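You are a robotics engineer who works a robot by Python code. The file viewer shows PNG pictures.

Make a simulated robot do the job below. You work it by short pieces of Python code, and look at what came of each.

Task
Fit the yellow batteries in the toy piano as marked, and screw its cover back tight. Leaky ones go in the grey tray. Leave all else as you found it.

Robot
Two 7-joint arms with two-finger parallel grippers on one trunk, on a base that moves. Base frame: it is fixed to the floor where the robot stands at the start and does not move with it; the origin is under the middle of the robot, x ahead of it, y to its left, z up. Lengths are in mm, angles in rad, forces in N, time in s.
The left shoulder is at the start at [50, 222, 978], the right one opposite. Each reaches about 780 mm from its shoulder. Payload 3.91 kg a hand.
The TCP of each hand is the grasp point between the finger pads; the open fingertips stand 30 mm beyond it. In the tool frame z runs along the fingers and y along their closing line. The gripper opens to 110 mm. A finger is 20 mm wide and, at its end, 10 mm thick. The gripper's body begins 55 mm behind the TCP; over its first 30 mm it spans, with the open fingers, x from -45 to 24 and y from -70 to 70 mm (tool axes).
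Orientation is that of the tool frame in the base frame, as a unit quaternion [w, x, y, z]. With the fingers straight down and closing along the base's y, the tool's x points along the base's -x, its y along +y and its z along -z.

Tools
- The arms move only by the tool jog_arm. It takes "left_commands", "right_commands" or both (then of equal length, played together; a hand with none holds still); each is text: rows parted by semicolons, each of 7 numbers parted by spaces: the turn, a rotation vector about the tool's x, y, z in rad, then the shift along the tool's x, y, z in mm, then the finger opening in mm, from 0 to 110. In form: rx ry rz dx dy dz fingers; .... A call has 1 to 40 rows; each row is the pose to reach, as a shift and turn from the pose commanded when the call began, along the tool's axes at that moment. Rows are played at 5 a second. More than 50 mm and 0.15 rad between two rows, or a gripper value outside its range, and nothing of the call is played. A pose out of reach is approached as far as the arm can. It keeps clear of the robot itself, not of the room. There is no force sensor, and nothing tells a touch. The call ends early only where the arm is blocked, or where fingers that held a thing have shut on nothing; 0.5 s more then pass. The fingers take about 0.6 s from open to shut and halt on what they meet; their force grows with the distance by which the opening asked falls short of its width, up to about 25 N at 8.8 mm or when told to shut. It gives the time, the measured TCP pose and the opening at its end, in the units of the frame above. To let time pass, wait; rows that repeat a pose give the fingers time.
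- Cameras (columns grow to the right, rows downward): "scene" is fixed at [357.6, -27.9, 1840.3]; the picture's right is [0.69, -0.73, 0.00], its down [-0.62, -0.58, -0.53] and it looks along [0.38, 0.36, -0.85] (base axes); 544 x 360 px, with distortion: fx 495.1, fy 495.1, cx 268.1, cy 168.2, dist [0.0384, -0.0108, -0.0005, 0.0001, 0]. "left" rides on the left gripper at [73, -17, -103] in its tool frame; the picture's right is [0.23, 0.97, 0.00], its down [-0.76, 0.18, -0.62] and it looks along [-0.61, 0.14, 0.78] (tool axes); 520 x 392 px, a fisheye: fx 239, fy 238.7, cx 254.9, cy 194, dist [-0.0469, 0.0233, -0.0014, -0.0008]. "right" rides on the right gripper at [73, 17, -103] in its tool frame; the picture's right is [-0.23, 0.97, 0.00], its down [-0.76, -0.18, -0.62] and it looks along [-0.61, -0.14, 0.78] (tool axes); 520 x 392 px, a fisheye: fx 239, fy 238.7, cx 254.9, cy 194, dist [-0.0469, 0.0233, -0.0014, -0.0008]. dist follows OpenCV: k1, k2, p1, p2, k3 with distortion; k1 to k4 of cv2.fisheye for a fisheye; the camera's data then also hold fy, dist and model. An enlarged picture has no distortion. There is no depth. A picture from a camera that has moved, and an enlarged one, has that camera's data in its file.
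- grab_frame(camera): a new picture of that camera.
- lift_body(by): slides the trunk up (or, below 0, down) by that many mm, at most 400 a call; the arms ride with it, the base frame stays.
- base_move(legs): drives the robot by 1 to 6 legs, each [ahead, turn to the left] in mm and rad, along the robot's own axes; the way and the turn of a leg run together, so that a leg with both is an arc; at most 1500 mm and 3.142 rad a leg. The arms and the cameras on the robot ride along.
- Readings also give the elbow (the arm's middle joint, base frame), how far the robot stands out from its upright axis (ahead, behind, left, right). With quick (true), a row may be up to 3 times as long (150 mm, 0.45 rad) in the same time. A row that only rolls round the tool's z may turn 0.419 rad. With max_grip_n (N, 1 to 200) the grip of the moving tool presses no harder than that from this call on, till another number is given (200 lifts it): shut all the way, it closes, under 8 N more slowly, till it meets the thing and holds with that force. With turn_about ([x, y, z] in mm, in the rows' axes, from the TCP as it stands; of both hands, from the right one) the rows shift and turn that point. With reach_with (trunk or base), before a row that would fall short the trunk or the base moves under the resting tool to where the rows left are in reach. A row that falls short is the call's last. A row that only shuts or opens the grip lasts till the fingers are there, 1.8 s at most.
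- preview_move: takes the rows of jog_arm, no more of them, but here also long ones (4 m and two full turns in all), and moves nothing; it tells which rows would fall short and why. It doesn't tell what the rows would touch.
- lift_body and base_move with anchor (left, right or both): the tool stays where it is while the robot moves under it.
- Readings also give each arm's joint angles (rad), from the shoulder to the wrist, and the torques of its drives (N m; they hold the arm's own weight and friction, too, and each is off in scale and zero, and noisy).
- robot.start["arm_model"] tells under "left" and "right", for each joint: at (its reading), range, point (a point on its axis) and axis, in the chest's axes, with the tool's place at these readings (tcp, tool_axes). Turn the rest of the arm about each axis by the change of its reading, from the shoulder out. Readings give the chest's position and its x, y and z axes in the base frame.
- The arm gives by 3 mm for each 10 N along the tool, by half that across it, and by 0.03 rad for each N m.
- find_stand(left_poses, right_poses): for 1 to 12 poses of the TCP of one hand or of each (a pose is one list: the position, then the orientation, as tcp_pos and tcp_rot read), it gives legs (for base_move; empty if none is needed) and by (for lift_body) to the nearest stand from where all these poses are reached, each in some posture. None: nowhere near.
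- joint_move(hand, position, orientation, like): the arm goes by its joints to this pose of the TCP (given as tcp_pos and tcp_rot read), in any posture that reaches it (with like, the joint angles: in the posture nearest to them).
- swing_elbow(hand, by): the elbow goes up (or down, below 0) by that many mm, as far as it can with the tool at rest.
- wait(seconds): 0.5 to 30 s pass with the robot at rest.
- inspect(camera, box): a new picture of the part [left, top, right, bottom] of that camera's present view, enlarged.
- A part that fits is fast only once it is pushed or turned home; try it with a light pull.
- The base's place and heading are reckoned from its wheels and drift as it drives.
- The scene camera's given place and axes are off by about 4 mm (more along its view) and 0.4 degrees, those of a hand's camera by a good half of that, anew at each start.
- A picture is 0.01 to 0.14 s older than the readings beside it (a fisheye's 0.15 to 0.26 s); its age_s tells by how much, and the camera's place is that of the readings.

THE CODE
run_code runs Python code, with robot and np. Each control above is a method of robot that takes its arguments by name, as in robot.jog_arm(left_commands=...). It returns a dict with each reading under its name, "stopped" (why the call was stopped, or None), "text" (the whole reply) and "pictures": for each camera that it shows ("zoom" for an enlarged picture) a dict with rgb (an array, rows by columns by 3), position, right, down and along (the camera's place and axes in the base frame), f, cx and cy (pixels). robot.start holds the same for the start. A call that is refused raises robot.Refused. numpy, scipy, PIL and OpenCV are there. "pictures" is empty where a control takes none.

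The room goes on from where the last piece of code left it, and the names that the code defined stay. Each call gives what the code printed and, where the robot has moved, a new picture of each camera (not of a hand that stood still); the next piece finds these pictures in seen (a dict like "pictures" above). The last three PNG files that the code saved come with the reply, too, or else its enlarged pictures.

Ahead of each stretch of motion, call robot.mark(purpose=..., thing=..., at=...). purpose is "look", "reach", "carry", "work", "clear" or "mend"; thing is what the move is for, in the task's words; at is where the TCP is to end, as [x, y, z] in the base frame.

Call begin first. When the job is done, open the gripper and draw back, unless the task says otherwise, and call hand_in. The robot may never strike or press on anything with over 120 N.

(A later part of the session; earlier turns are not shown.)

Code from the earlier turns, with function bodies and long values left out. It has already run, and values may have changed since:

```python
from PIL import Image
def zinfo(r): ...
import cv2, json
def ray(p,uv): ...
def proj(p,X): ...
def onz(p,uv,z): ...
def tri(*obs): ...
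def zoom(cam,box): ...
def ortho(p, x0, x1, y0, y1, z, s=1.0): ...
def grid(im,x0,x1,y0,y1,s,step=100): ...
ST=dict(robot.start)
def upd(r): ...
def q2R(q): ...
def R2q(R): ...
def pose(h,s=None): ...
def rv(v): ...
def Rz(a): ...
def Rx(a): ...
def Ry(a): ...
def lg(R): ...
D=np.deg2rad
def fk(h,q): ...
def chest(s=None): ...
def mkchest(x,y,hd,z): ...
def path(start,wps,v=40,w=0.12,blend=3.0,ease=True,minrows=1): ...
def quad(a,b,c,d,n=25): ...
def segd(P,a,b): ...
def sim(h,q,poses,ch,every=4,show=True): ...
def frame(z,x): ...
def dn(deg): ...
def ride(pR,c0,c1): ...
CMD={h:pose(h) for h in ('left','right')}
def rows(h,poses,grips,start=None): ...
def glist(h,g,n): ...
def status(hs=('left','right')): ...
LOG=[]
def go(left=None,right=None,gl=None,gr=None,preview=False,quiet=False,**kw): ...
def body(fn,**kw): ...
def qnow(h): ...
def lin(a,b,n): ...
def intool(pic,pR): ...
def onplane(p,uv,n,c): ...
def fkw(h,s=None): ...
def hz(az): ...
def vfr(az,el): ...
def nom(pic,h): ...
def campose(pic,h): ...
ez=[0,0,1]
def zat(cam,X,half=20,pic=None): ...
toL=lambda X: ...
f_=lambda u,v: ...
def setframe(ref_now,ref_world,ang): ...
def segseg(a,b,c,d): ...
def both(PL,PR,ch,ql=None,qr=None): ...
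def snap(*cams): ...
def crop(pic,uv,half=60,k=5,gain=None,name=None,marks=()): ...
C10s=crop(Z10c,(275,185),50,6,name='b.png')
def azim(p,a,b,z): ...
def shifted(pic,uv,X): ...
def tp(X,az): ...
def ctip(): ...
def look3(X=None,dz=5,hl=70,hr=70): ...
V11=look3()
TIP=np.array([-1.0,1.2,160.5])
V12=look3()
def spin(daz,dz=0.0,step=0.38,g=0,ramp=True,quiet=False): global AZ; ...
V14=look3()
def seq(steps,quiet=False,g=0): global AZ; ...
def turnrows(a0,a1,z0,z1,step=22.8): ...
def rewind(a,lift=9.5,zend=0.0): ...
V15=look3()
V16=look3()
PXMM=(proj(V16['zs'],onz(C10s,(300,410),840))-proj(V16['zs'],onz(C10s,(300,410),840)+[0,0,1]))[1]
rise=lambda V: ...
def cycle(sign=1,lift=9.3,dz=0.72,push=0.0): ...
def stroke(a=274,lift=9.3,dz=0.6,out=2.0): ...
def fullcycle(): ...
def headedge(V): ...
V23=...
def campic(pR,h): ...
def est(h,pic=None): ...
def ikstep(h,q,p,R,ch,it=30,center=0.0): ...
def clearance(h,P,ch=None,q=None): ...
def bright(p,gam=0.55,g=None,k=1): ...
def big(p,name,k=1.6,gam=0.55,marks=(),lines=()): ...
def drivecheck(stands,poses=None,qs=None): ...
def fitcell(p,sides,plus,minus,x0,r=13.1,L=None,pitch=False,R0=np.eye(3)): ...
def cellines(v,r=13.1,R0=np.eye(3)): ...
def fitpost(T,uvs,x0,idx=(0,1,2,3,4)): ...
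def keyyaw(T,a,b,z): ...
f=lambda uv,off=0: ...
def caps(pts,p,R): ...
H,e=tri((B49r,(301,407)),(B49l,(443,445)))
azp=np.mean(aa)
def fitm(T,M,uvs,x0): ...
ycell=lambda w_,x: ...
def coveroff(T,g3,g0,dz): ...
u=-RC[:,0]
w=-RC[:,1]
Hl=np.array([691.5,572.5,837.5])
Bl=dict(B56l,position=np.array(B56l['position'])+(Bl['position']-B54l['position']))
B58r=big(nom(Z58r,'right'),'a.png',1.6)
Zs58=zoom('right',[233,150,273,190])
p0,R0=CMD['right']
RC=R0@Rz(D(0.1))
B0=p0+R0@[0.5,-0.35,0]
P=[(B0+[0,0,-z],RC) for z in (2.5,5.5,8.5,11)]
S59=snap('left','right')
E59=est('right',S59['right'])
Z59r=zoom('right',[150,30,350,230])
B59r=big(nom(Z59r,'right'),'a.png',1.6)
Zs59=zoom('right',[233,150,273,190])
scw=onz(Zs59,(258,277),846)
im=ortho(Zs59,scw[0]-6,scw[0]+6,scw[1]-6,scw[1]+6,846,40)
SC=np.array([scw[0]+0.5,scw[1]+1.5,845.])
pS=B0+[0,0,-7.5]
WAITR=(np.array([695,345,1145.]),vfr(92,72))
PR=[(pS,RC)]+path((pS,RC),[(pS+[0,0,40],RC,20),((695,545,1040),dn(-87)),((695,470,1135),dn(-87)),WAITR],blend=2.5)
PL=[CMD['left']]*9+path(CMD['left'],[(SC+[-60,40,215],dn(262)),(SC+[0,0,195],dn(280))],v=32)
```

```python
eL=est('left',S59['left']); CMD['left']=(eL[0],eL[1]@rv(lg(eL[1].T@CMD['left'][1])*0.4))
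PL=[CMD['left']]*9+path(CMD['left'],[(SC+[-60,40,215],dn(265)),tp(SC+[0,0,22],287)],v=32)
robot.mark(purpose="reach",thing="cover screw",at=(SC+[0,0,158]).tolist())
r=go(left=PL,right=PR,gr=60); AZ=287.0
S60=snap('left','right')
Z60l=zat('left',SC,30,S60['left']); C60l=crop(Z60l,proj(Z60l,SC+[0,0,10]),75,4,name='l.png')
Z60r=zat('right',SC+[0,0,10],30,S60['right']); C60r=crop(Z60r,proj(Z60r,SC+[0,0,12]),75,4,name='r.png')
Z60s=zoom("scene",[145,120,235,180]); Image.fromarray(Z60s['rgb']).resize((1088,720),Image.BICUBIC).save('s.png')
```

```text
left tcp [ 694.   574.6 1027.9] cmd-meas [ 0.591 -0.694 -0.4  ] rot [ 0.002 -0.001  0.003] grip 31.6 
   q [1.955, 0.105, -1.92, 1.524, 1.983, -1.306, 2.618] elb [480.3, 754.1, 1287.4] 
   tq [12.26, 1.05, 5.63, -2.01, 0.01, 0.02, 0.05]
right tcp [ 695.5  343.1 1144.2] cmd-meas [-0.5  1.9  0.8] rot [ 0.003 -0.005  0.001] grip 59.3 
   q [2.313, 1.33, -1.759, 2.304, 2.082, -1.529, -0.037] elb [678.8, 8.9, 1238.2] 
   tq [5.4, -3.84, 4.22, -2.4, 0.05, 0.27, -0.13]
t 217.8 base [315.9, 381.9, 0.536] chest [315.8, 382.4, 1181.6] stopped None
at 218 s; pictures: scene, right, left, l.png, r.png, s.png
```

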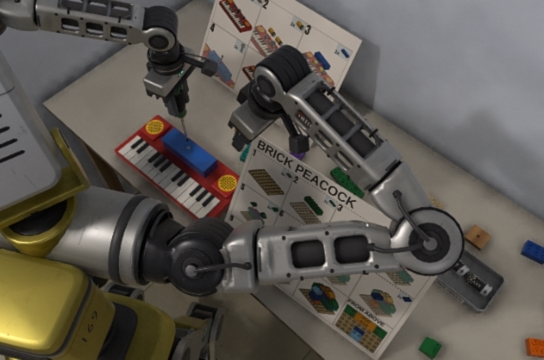

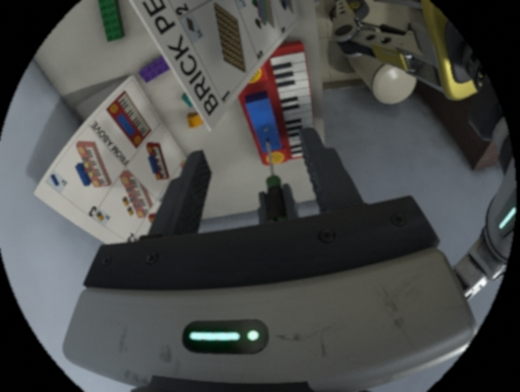

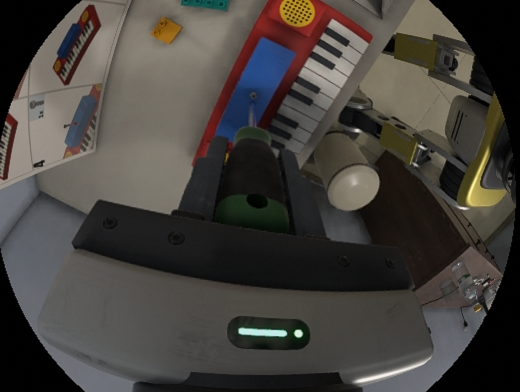

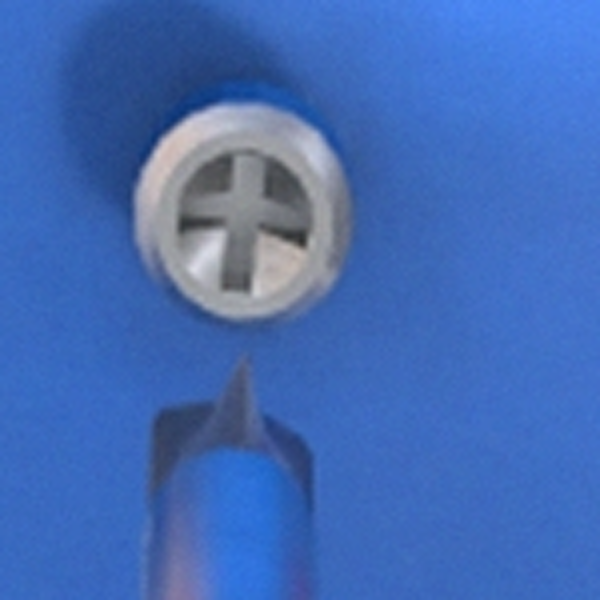

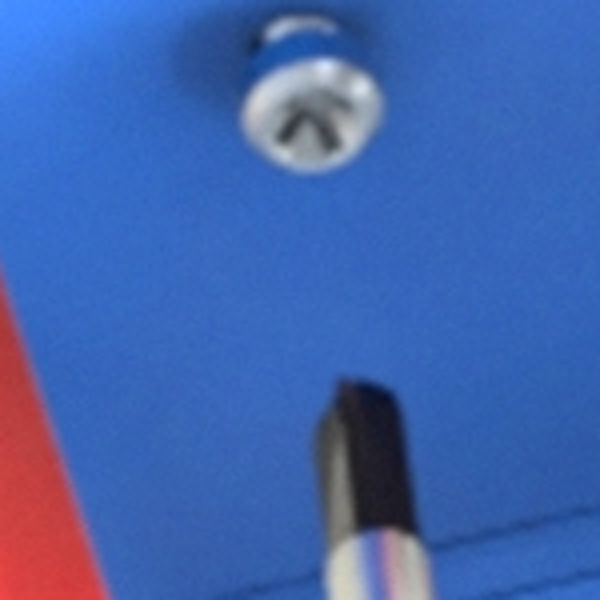

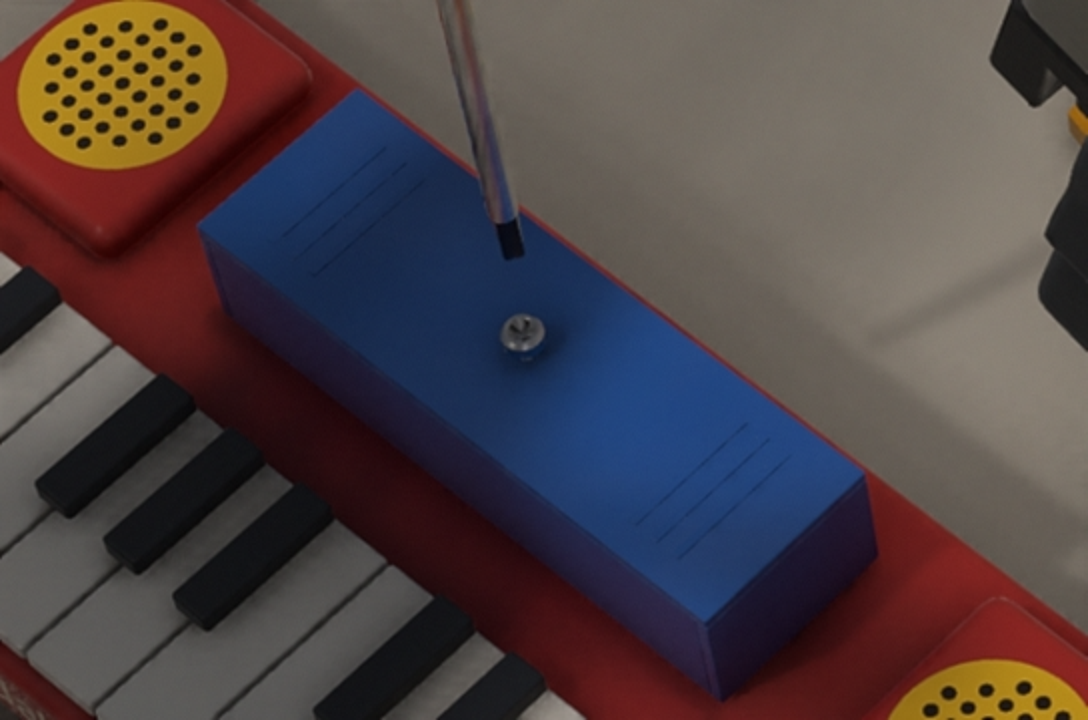

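```python
s,e=tri((C60l,(243,222)),(C60r,(314,126))); print('screw',s,e)
t,e=tri((C60l,(234,429)),(C60r,(360,418))); print('shoulder',t,e,'d',t-s)
print('cross',azim(C60l,(234,293),(252,151),s[2]),azim(C60l,(178,215),(310,233),s[2]),'blades',azim(C60l,(158,412),(310,446),t[2]))
print('shoulder in cam',onplane(nom(C60l,'left'),(234,429),ez,156.5))
C60s=crop(Z60s,(260,150),45,6); 
sp=np.array([521,327])/2-0.25; print('scene tip',onz(shifted(Z60s,sp,s),np.array([512,247])/2-0.25,t[2])-s)
SCR=s.copy(); SPX=onz(Z60s,sp,843)
HEAD=ctip()-(t-s)+[0,0,3.8]; print(HEAD)
def look3(dz=0,hl=70,hr=70):
    X=SCR; S=snap('left','right')
    zl=zat('left',X+[0,0,dz],30,S['left']); zr=zat('right',X+[0,0,dz],30,S['right']); zs=zoom("scene",[145,120,235,180])
    cl=crop(zl,proj(zl,X+[0,0,dz]),hl,4,name='l.png'); cr=crop(zr,proj(zr,X+[0,0,dz+3]),hr,4,name='r.png')
    cs=crop(zs,proj(zs,SPX),45,6,name='s.png')
    return dict(S=S,l=cl,r=cr,s=cs,zl=zl,zr=zr,zs=zs,st=dict(ST),cmd=CMD['left'])
AZ=289.0
P=[tp(HEAD+[0,0,z],AZ) for z in (16,9,5,3.5)]
r=go(left=P)
V61=look3()
```

```text
screw [692.605 577.904 836.341] [1.8, 1.8]
shoulder [692.443 578.598 863.042] [1.84, 1.84] d [-0.161  0.693 26.7  ]
cross -67.99140565751709 -157.48780339053764 blades -162.3169753872084
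shoulder in cam [ -1.965  -1.768 156.5  ]
scene tip [ 2.157 -0.366 26.7  ]
[693.312 573.818 844.1  ]
left tcp [ 695.7  572.9 1007.4] cmd-meas [-0.928  0.363  0.7  ] rot [0.003 0.    0.005] grip 31.6 
   q [1.92, 0.094, -1.944, 1.527, 1.951, -1.267, 2.665] elb [486.2, 750.6, 1277.6] 
   tq [12.51, 1.29, 5.42, -1.22, 0.01, 0.11, 0.11]
t 218.9 base [315.9, 381.9, 0.536] chest [315.9, 382.3, 1181.6] stopped None
at 219 s; pictures: scene, left, l.png, r.png, s.png
```

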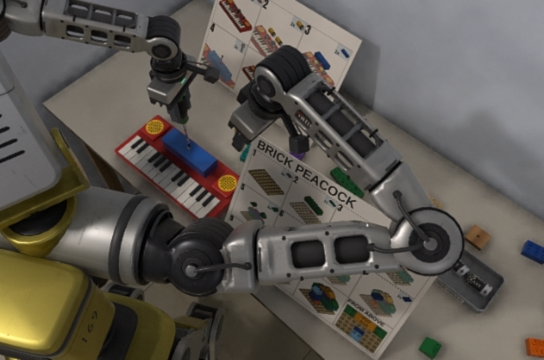

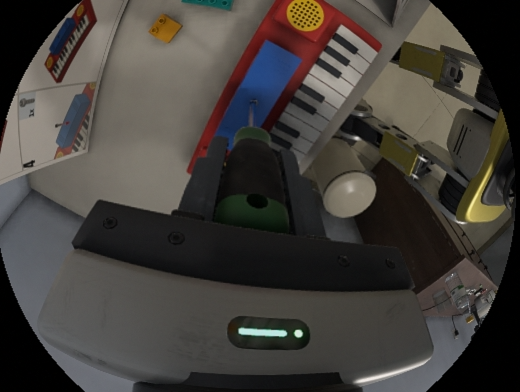

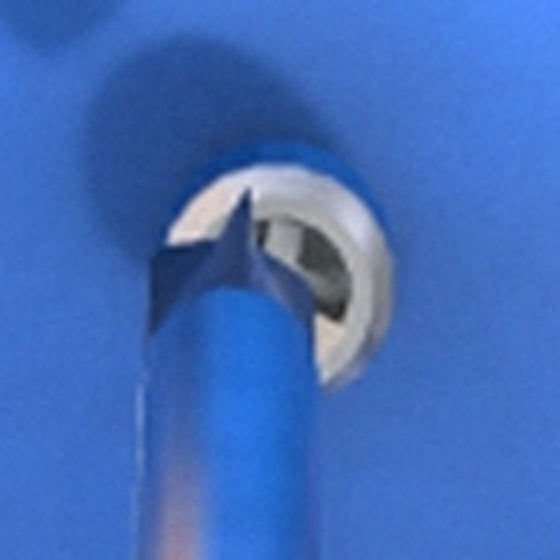

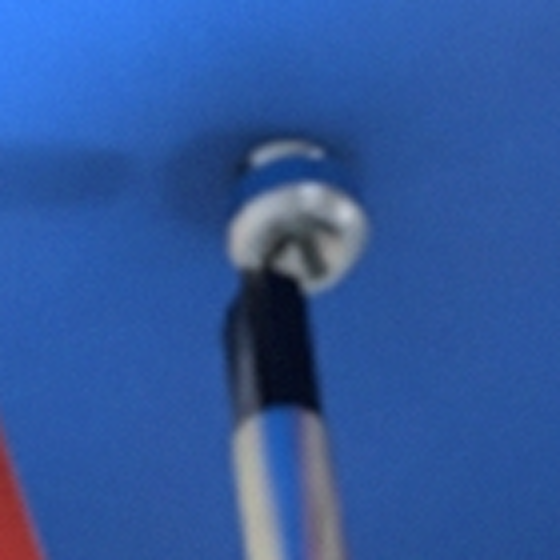

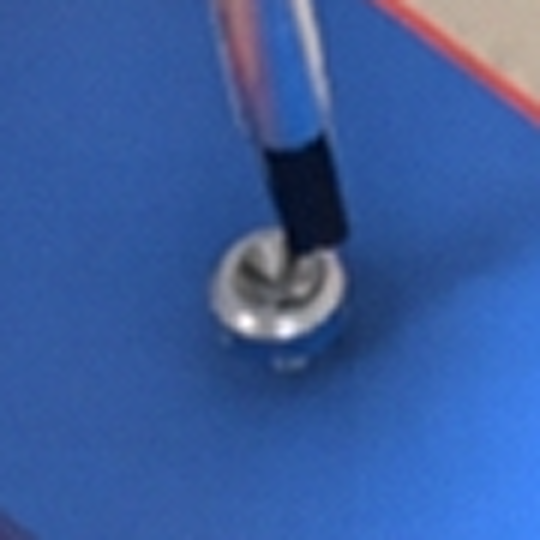

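```python
V=V61
s,e=tri((V['l'],(278,284)),(V['r'],(299,248))); t,e=tri((V['l'],(234,268)),(V['r'],(268,308))); d=t-s; print('d',d)
print('scene',onz(shifted(V['s'],(278,272),s),(312,232),t[2])-s)
HEAD=ctip()-d*[0.9,0.9,1]+[0,0,3.8]; print(HEAD)
AZ=290.0
P=[tp(HEAD+[0,0,z],AZ) for z in (2.6,1,-1.2,-3.2,-5.0)]
r=go(left=P)
V62=look3()
```

```text
d [ 2.639 -1.217  6.471]
scene [ 1.457 -3.15   6.471]
[690.937 574.913 844.929]
left tcp [ 692.4  574.5 1003.4] cmd-meas [ 0.007 -0.116 -2.971] rot [0.    0.    0.005] grip 31.6 
   q [1.915, 0.099, -1.953, 1.541, 1.943, -1.257, 2.691] elb [484.6, 752.7, 1274.8] 
   tq [11.65, 1.6, 4.87, -1.04, 0.03, 0.23, 0.07]
t 220.0 base [315.9, 381.9, 0.536] chest [315.7, 382.2, 1181.7] stopped None
at 220 s; pictures: scene, left, l.png, r.png, s.png
```

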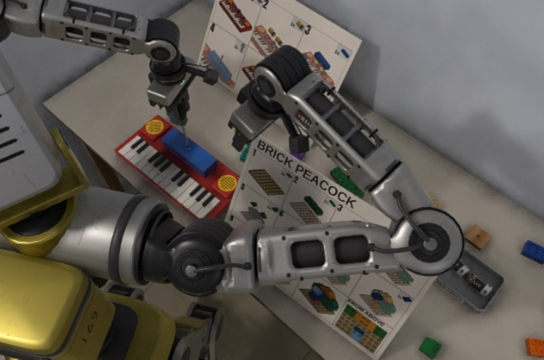

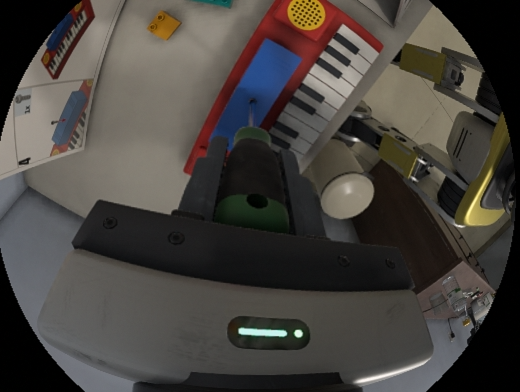

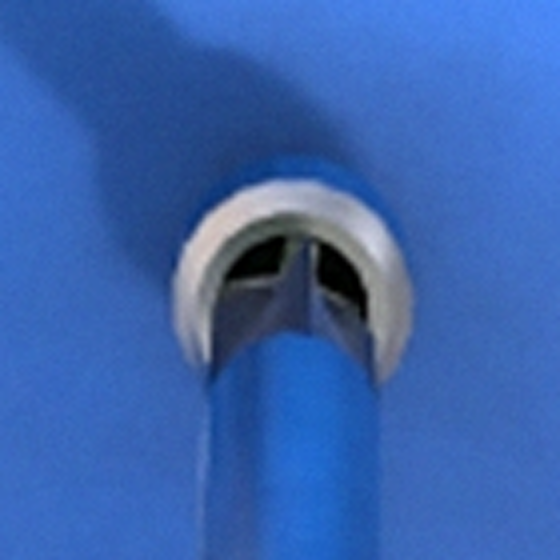

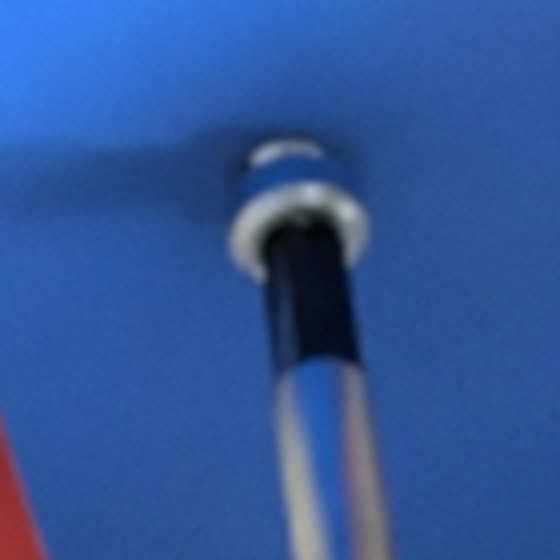

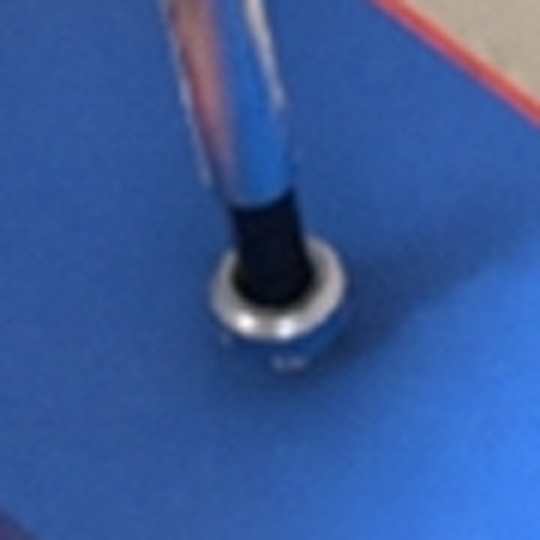

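```python
def headedge(V):
    im=V['zs']['rgb'].astype(float); u_,v_=proj(V['zs'],SPX); u_=int(round(u_)); v_=int(round(v_))
    a=im[v_-15:v_+30,u_-3:u_+4]; ratio=a[...,0].mean(1)/(a[...,2].mean(1)+1e-3); br=a.mean((1,2))
    idx=20+int(np.argmax(br[20:32]*(ratio[20:32]>0.72)))
    while idx<len(ratio)-2 and ratio[idx+1]>0.72: idx+=1
    return v_-15+idx+(ratio[idx]-0.72)/(ratio[idx]-ratio[idx+1])
E0=headedge(V62)
robot.mark(purpose="work",thing="cover screw",at=(CMD['left'][0]-[0,0,3.4]).tolist())
TURNED=0
def out_and_back(a,z,lift=11.0,back=272):
    return [(a,z-lift*0.55),(a,z-lift)]+turnrows(a,a+back,z-lift,z-lift+1.5)
r=seq(turnrows(0,-272,0.3,1.4)+out_and_back(-272,1.4)); TURNED+=270
V63=look3(); print('rise',rise(V63),TURNED,ctip(),AZ)
```

```text
left tcp [ 694.   574.8 1006.8] cmd-meas [-1.593 -0.416  1.729] rot [ 0.002 -0.001  0.001] grip 31.6 
   q [1.953, 0.093, -1.981, 1.538, 1.991, -1.237, 2.674] elb [481.6, 751.4, 1285.1] 
   tq [12.97, 1.2, 5.28, -1.53, 0.08, 0.0, 0.06]
t 226.0 base [315.9, 381.9, 0.536] chest [315.9, 382.1, 1180.8] stopped None
rise -0.49 270 [690.937 574.913 848.029] 290.0
at 226 s; pictures: scene, left, l.png, r.png, s.png
```

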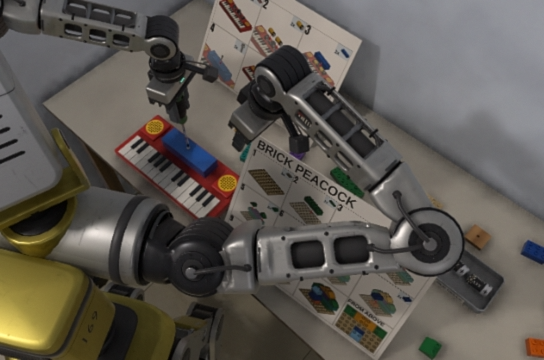

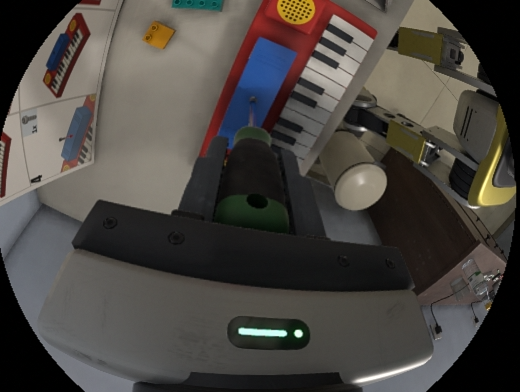

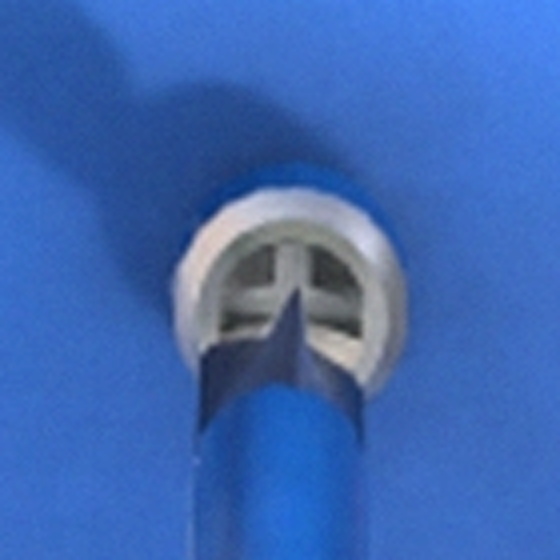

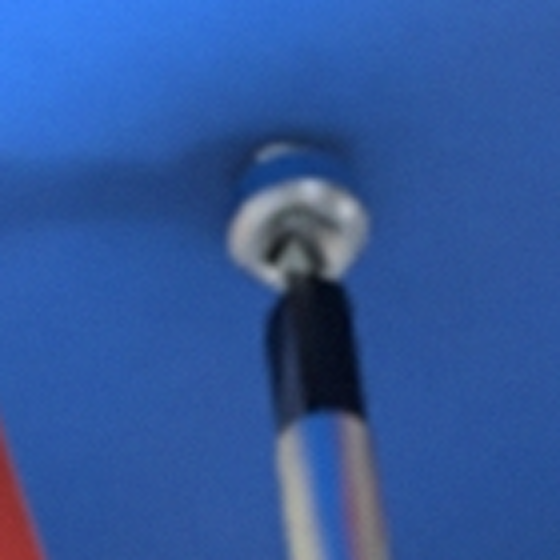

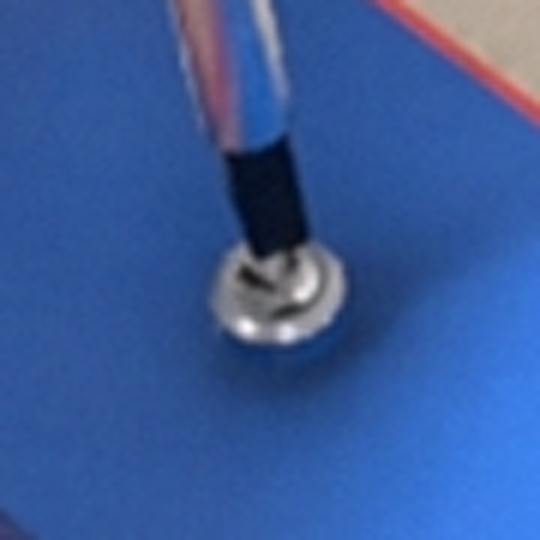

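```python
def diff(a,b,name): Image.fromarray(np.vstack([a['rgb'],b['rgb'],np.clip(np.abs(a['rgb'].astype(int)-b['rgb'])*4,0,255).astype(np.uint8)])).save(name)
diff(V62['zs'],V63['zs'],'a.png')
def pianoshift(a,b):
    x0,x1,y0,y1=600,700,470,700
    A=cv2.cvtColor(ortho(a,x0,x1,y0,y1,812,2),cv2.COLOR_RGB2GRAY).astype(np.float32); B=cv2.cvtColor(ortho(b,x0,x1,y0,y1,812,2),cv2.COLOR_RGB2GRAY).astype(np.float32)
    m=cv2.erode(((A>0)&(B>0)).astype(np.uint8),np.ones((25,25),np.uint8))
    W=np.eye(2,3,dtype=np.float32)
    for g in (15,5): _,W=cv2.findTransformECC(A,B,W,cv2.MOTION_EUCLIDEAN,(3,200,1e-6),m,g)
    return round(-float(np.degrees(np.arctan2(W[1,0],W[0,0]))),2)
print('piano turn',pianoshift(V62['zs'],V63['zs']),'vs start',pianoshift(V12['zs'],V63['zs']), pianoshift(V12['zs'],V23['zs']))
V=V63; print('cross',azim(V['l'],(220,312),(362,320),840),'blades',azim(V['l'],(204,348),(364,384),845))
```

```text
piano turn 0.01 vs start 2.19 0.01
cross -150.0521873253953 blades -159.21187208653984
at 226 s; pictures: a.png
```

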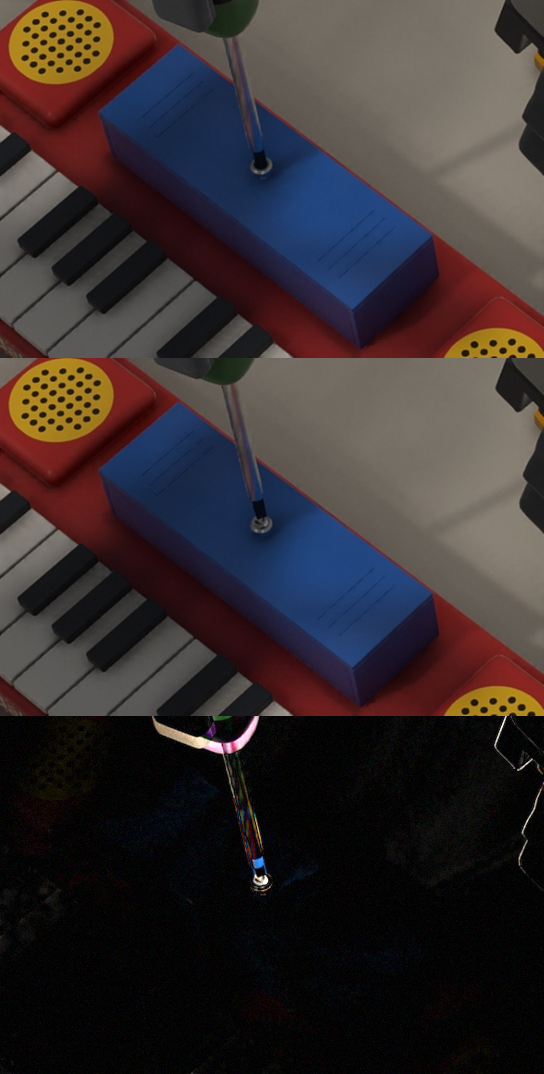

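```python
def tcycle(a0=0,seat=9.6,dz=0.6):
    s=[(a0*0.6,2),(a0,4.5),(a0,7),(a0,seat)]+turnrows(a0,a0-277,seat,seat+dz)
    return s+out_and_back(a0-277,seat+dz,lift=seat+1.5,back=277)
r=seq(tcycle(a0=5)); TURNED+=270
V64=look3(); print('rise',rise(V64),TURNED,ctip(),AZ,pianoshift(V62['zs'],V64['zs']))
```

```text
left tcp [ 691.7  574.3 1006.8] cmd-meas [0.748 0.214 1.129] rot [0.002 0.003 0.002] grip 31.6 
   q [1.988, 0.08, -2.023, 1.552, 2.026, -1.196, 2.754] elb [481.7, 747.0, 1293.4] 
   tq [12.1, 2.13, 5.36, -1.72, 0.0, 0.04, 0.01]
t 233.2 base [315.9, 381.9, 0.536] chest [315.9, 382.5, 1181.4] stopped None
rise -1.08 540 [690.937 574.913 847.429] 295.0 -0.0
at 233 s; pictures: scene, left, l.png, r.png, s.png
```

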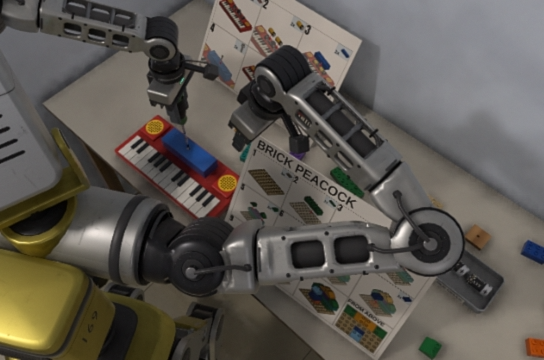

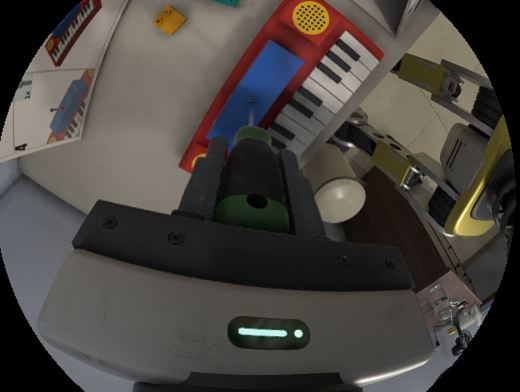

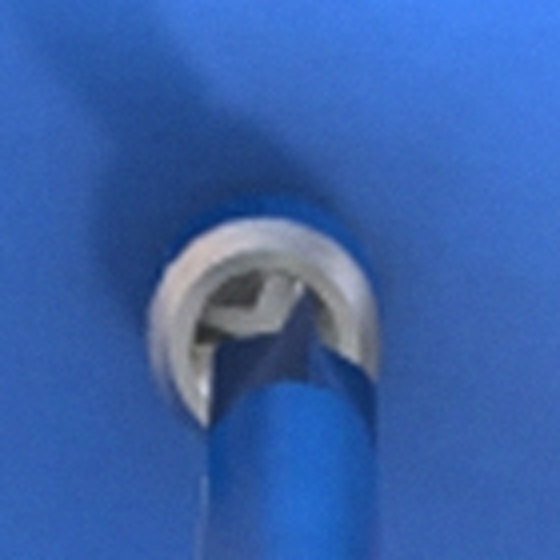

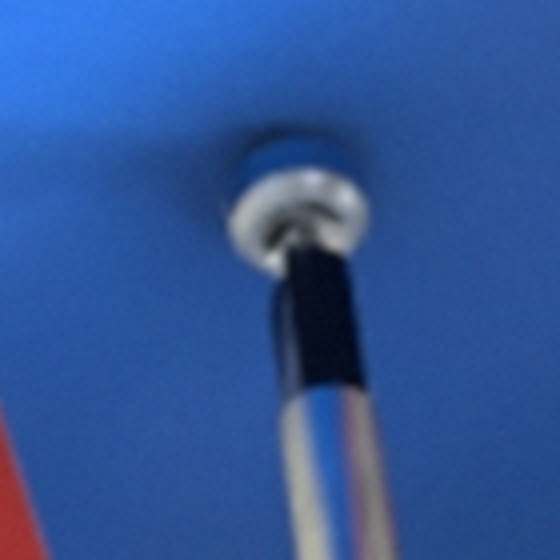

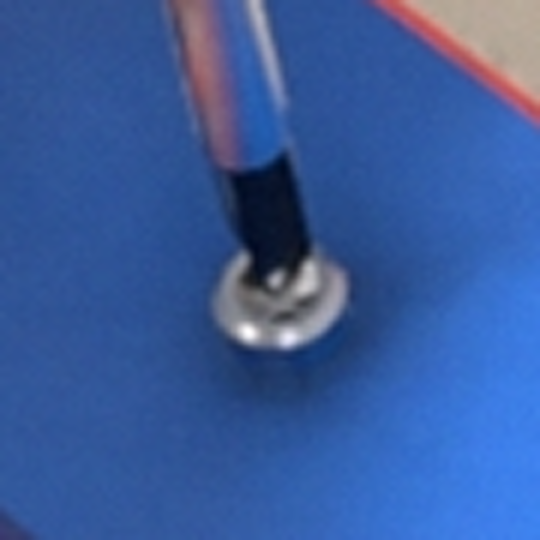

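```python
def seq(steps,shift=(0,0),quiet=False,g=0):
    global AZ
    sh=CMD['left'][1].T@np.array([shift[0],shift[1],0.])
    txt="; ".join("0 0 %.5f %.3f %.3f %.3f %.1f"%(-D(a),sh[0],sh[1],z,g) for a,z in steps)
    X=ctip()+[shift[0],shift[1],-steps[-1][1]]
    r=upd(robot.jog_arm(left_commands=txt,turn_about=TIP.tolist()))
    LOG.append({k:v for k,v in r.items() if k!='pictures'})
    AZ+=steps[-1][0]; CMD['left']=tp(X,AZ)
    if r['stopped']: print(r['text'])
    if not quiet: status(['left'])
    return r
def off(V,sl,sr,tl,tr):
    s,_=tri((V['l'],sl),(V['r'],sr)); t,_=tri((V['l'],tl),(V['r'],tr)); print('tip-head',t-s); return t-s
d=off(V64,(263,338),(299,236),(295,360),(314,288))
print('cross',azim(V64['l'],(263,338),(286,272),840),'blades',azim(V64['l'],(216,343),(374,378),845)+90)
def tcycle(a0=0,seat=9.0,dz=0.6,a=275,back=272):
    s=[(a0*0.6,0.5),(a0,3),(a0,6),(a0,seat)]+turnrows(a0,a0-a,seat,seat+dz)
    return s+out_and_back(a0-a,seat+dz,lift=11.2,back=back)
r=seq(tcycle(a0=-5),shift=-0.7*d[:2]); TURNED+=270
V65=look3(); print('rise',rise(V65),TURNED,ctip(),AZ,pianoshift(V62['zs'],V65['zs']))
```

```text
tip-head [-0.424 -1.737  7.174]
cross -72.20396850579851 blades -63.946628785322275
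left tcp [ 694.5  573.7 1006. ] cmd-meas [-1.826  1.824  2.029] rot [ 0.002 -0.001  0.001] grip 31.5 
   q [1.977, 0.077, -2.016, 1.538, 2.021, -1.21, 2.611] elb [482.3, 745.1, 1291.3] 
   tq [13.07, 2.33, 5.17, -1.69, 0.05, 0.11, 0.08]
t 240.1 base [315.9, 381.9, 0.536] chest [315.9, 382.2, 1181.6] stopped None
rise -1.75 810 [691.234 576.129 847.529] 287.0 0.0
at 240 s; pictures: scene, left, l.png, r.png, s.png
```

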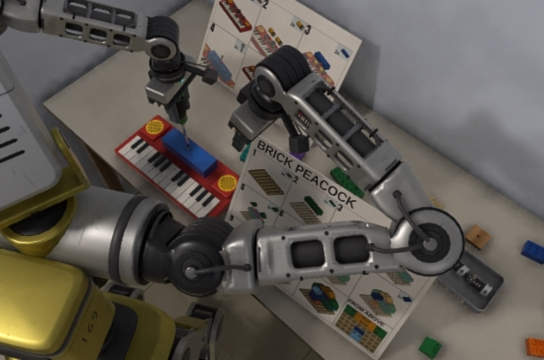

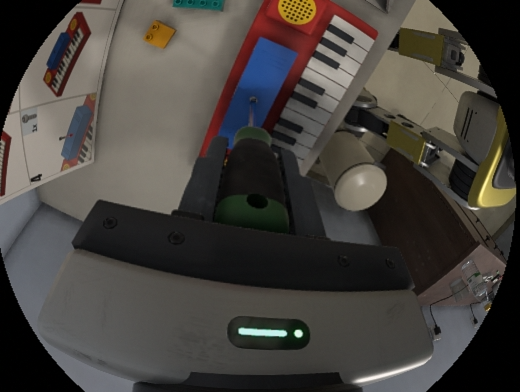

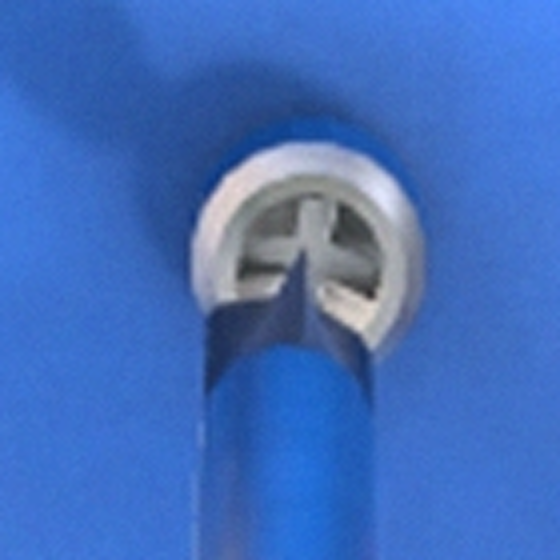

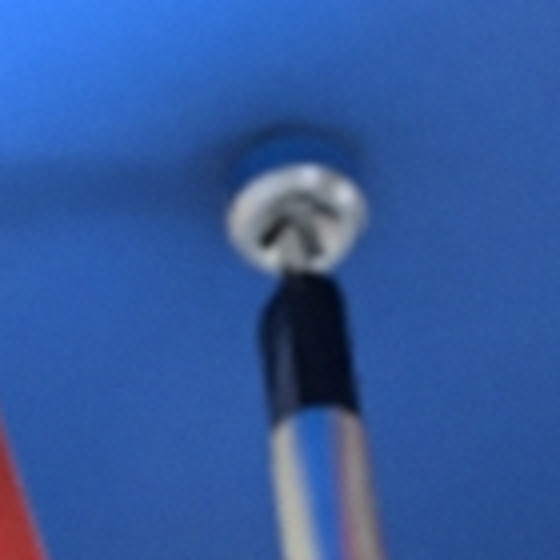

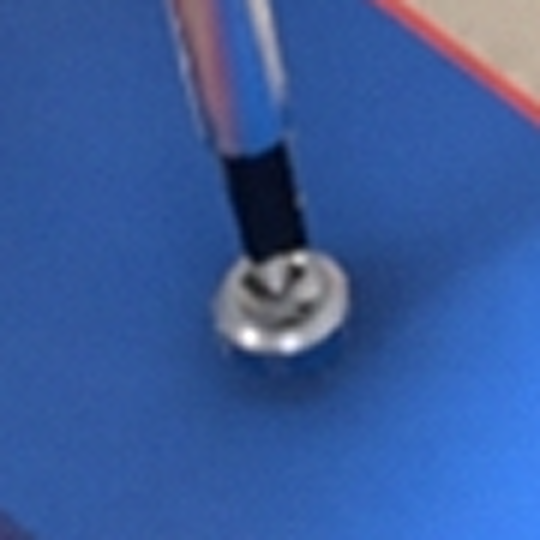

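```python
d=off(V65,(307,264),(297,230),(292,324),(303,315))
r=seq(tcycle(a0=1,seat=10.1,a=274,back=273),shift=-0.6*d[:2]); TURNED+=270
V66=look3(); print('rise',rise(V66),TURNED,ctip(),AZ,pianoshift(V62['zs'],V66['zs']))
```

```text
tip-head [0.456 0.252 7.885]
left tcp [ 692.2  574.1 1006.4] cmd-meas [0.2   1.273 0.629] rot [ 0.003 -0.002  0.   ] grip 31.5 
   q [2.002, 0.07, -2.042, 1.541, 2.053, -1.187, 2.599] elb [479.5, 740.0, 1296.1] 
   tq [12.01, 1.45, 5.05, -2.27, 0.06, -0.07, 0.02]
t 247.1 base [315.9, 381.9, 0.536] chest [317.2, 383.0, 1179.3] stopped None
rise -2.59 1080 [690.96  575.978 846.529] 287.0 -0.01
at 247 s; pictures: scene, l.png, r.png, s.png
```

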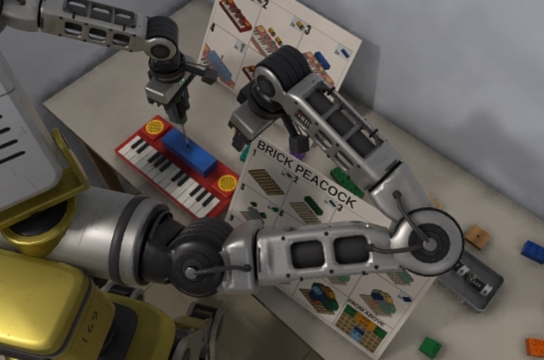

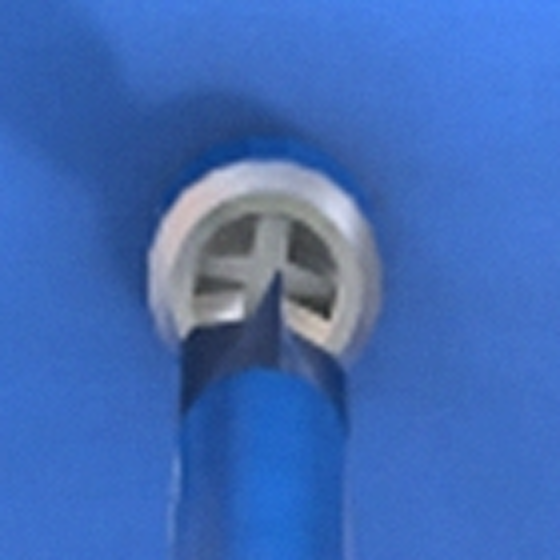

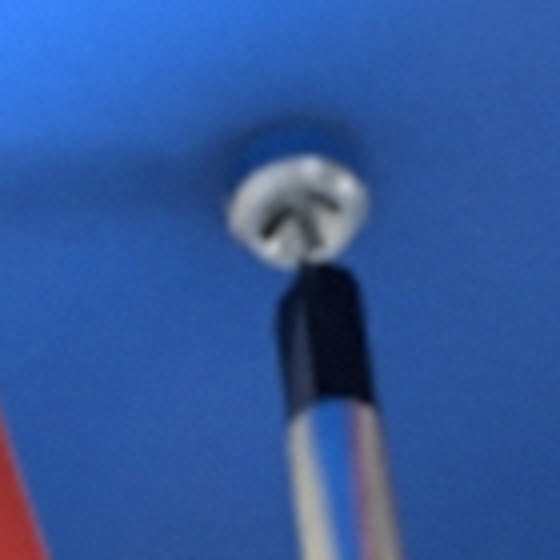

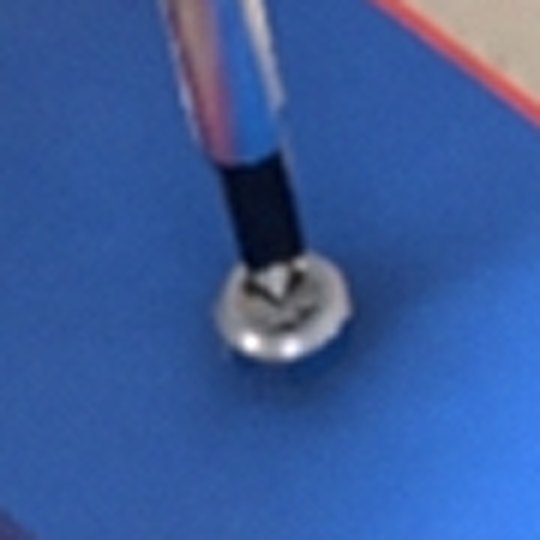

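```python
def pianoT(a,b,z=806):
    x0,x1,y0,y1=600,700,470,700; s_=4
    A=cv2.cvtColor(ortho(a,x0,x1,y0,y1,z,s_),cv2.COLOR_RGB2GRAY).astype(np.float32); B=cv2.cvtColor(ortho(b,x0,x1,y0,y1,z,s_),cv2.COLOR_RGB2GRAY).astype(np.float32)
    m=cv2.erode(((A>0)&(B>0)).astype(np.uint8),np.ones((61,61),np.uint8)); m[:int((x1-672)*s_)]=0
    W=np.eye(2,3,dtype=np.float32)
    for g in (31,15,5): _,W=cv2.findTransformECC(A,B,W,cv2.MOTION_EUCLIDEAN,(3,300,1e-7),m,g)
    def T(X):
        uv=W@[(y1-X[1])*s_,(x1-X[0])*s_,1]; return np.array([x1-uv[1]/s_,y1-uv[0]/s_,X[2]])
    return T
def headpix(V,X):
    im=V['zs']['rgb'].astype(float); u_,v_=proj(V['zs'],X); u_=int(round(u_)); v_=int(round(v_))
    a=im[v_-15:v_+30,u_-3:u_+4]; ratio=a[...,0].mean(1)/(a[...,2].mean(1)+1e-3); br=a.mean((1,2))
    idx=18+int(np.argmax(br[18:28]*(ratio[18:28]>0.72)))
    while idx<len(ratio)-2 and ratio[idx+1]>0.72: idx+=1
    return v_-15+idx+(ratio[idx]-0.72)/(ratio[idx]-ratio[idx+1])-proj(V['zs'],X)[1]
X0=onz(C10s,(300,410),834)
def gap(V):
    T=pianoT(V11['zs'],V['zs']); return round((headpix(V11,X0)-headpix(V,T(X0)))/PXMM,2)
print([gap(V) for V in (V12,V15,V16,V65,V66)])
def rc(V,uv): return crop(V['r'],uv,110,2,gain=1)['rgb']
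Image.fromarray(np.hstack([rc(V11,(247,200)),rc(V14,(241,160)),rc(V16,(241,175)),rc(V66,(298,195)),rc(V65,(297,205))])).save('a.png')
```

```text
[np.float64(-0.09), np.float64(0.38), np.float64(1.45), np.float64(1.64), np.float64(0.78)]
at 247 s; pictures: none, as the robot has not moved
```

```python
d=off(V66,(266,280),(298,222),(265,348),(320,308))
s_=[(0,0.5),(0,3),(0,6.5),(0,10)]+turnrows(0,-273,10,12.0)
r=seq(s_,shift=-0.6*d[:2]); TURNED+=270
V67=look3(); print('rise',rise(V67),'gap',gap(V67),TURNED,ctip(),AZ,pianoshift(V62['zs'],V67['zs']))
```

```text
tip-head [-0.362  0.284  8.198]
left tcp [692.1 578.6 999.8] cmd-meas [-0.243 -1.386 -4.771] rot [ 0.012  0.001 -0.   ] grip 31.5 
   q [1.716, 0.166, -1.717, 1.548, 1.723, -1.443, -2.073] elb [482.5, 777.6, 1221.2] 
   tq [9.78, 0.55, 2.98, -0.63, -0.62, -0.39, 0.03]
t 250.9 base [316.0, 381.9, 0.536] chest [316.7, 382.8, 1179.8] stopped None
rise -2.97 gap -0.01 1350 [691.177 575.808 834.529] 14.0 0.11
at 251 s; pictures: scene, left, l.png, r.png, s.png
```

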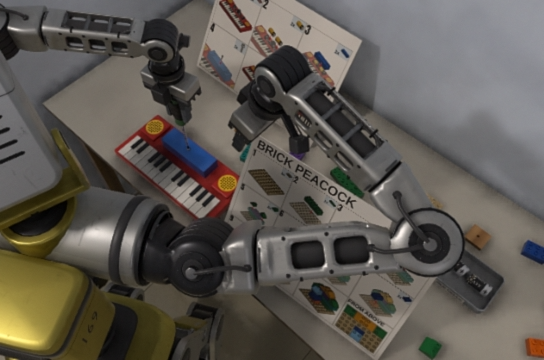

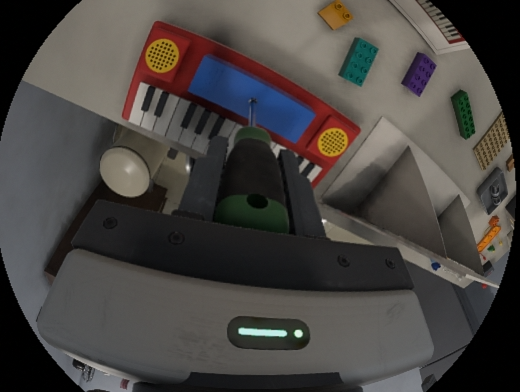

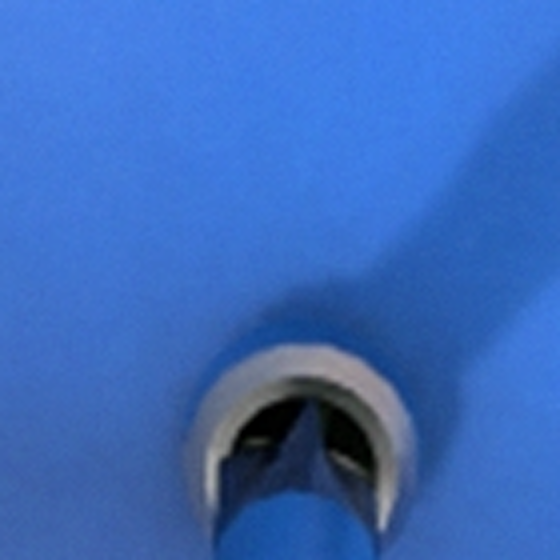

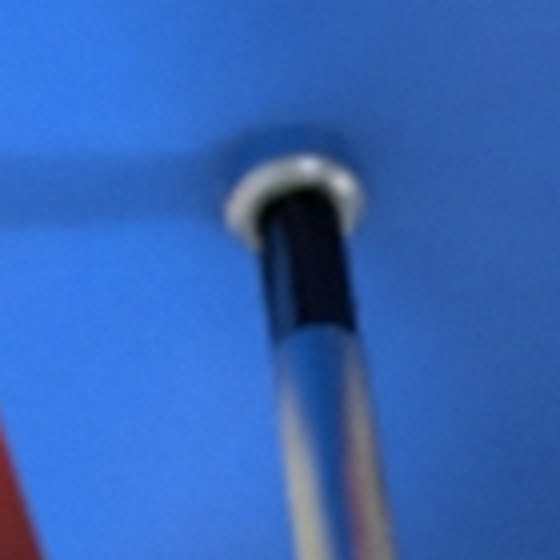

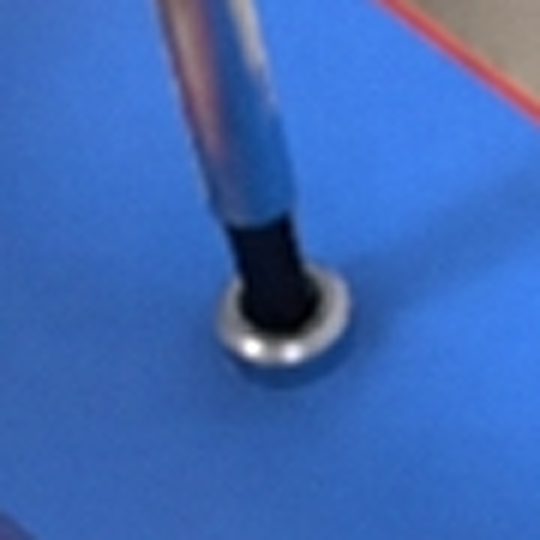

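```python
SCR=SCR+[0,-2.5,0]
Zh0=zoom("left",[225,175,290,235])
r=seq([(-4,0.3),(-12,0.6),(-20,0.8),(-24,0.9)],shift=(-0.4,-1.3)); TURNED+=24
V68=look3(); print('rise',rise(V68),'gap',gap(V68),TURNED,ctip(),AZ,pianoshift(V62['zs'],V68['zs']))
print([s['left_joint torques'][6] for s in LOG[-14:]])
```

```text
left tcp [691.9 576.4 998.7] cmd-meas [ 0.071 -0.884 -4.571] rot [ 0.002  0.002 -0.   ] grip 31.5 
   q [1.693, 0.161, -1.689, 1.548, 1.693, -1.471, -2.484] elb [485.1, 777.2, 1211.2] 
   tq [8.97, -0.12, 3.03, 0.02, -0.14, 0.25, 0.07]
t 252.1 base [315.9, 381.9, 0.536] chest [316.0, 382.8, 1180.9] stopped None
rise -3.05 gap -0.01 1374 [690.777 574.508 833.629] -10.0 0.1
[0.05, 0.05, 0.05, 0.05, 0.07, 0.05, 0.11, 0.07, 0.06, 0.01, 0.08, 0.02, 0.03, 0.07]
at 252 s; pictures: scene, left, l.png, r.png, s.png
```

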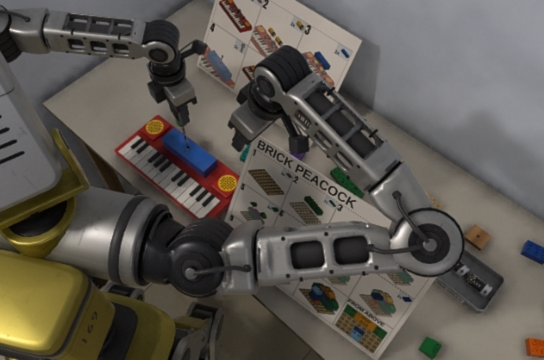

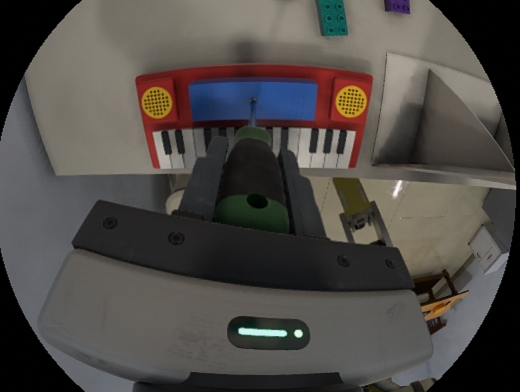

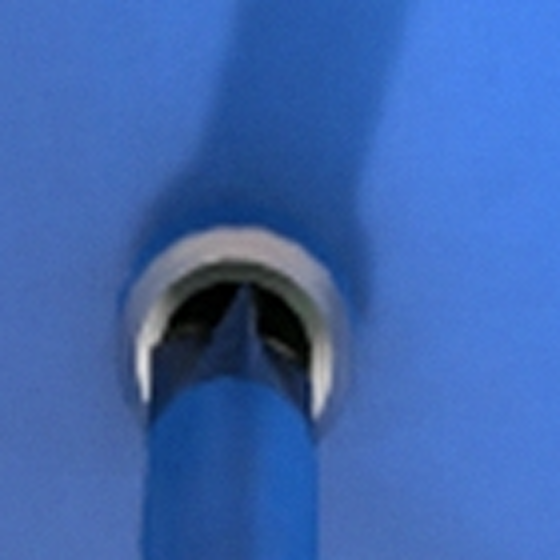

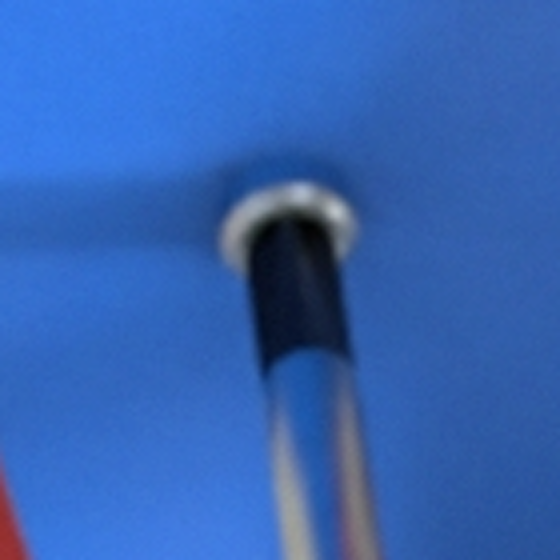

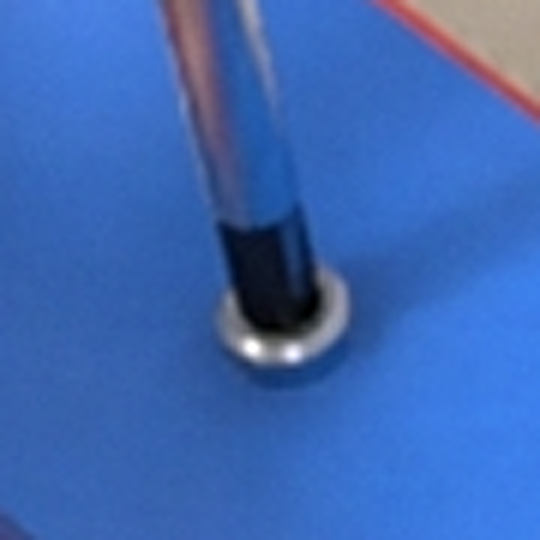

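```python
r=seq([(0,-7),(0,-12.5)]+turnrows(0,181,-12.5,-11.5))
V69=look3(); print('rise',rise(V69),'gap',gap(V69),TURNED,ctip(),AZ,pianoshift(V62['zs'],V69['zs']))
```

```text
left tcp [ 690.2  573.  1005.1] cmd-meas [-0.598  0.479  0.529] rot [-0.002  0.002  0.003] grip 31.5 
   q [1.871, 0.124, -1.881, 1.557, 1.88, -1.314, 0.649] elb [482.5, 759.5, 1262.5] 
   tq [12.89, 0.91, 5.65, -1.0, 0.02, 0.0, 0.01]
t 254.6 base [315.9, 381.9, 0.536] chest [317.3, 383.2, 1179.5] stopped None
rise -3.08 gap 0.18 1374 [690.777 574.508 845.129] 171.0 0.03
at 255 s; pictures: scene, left, l.png, r.png, s.png
```

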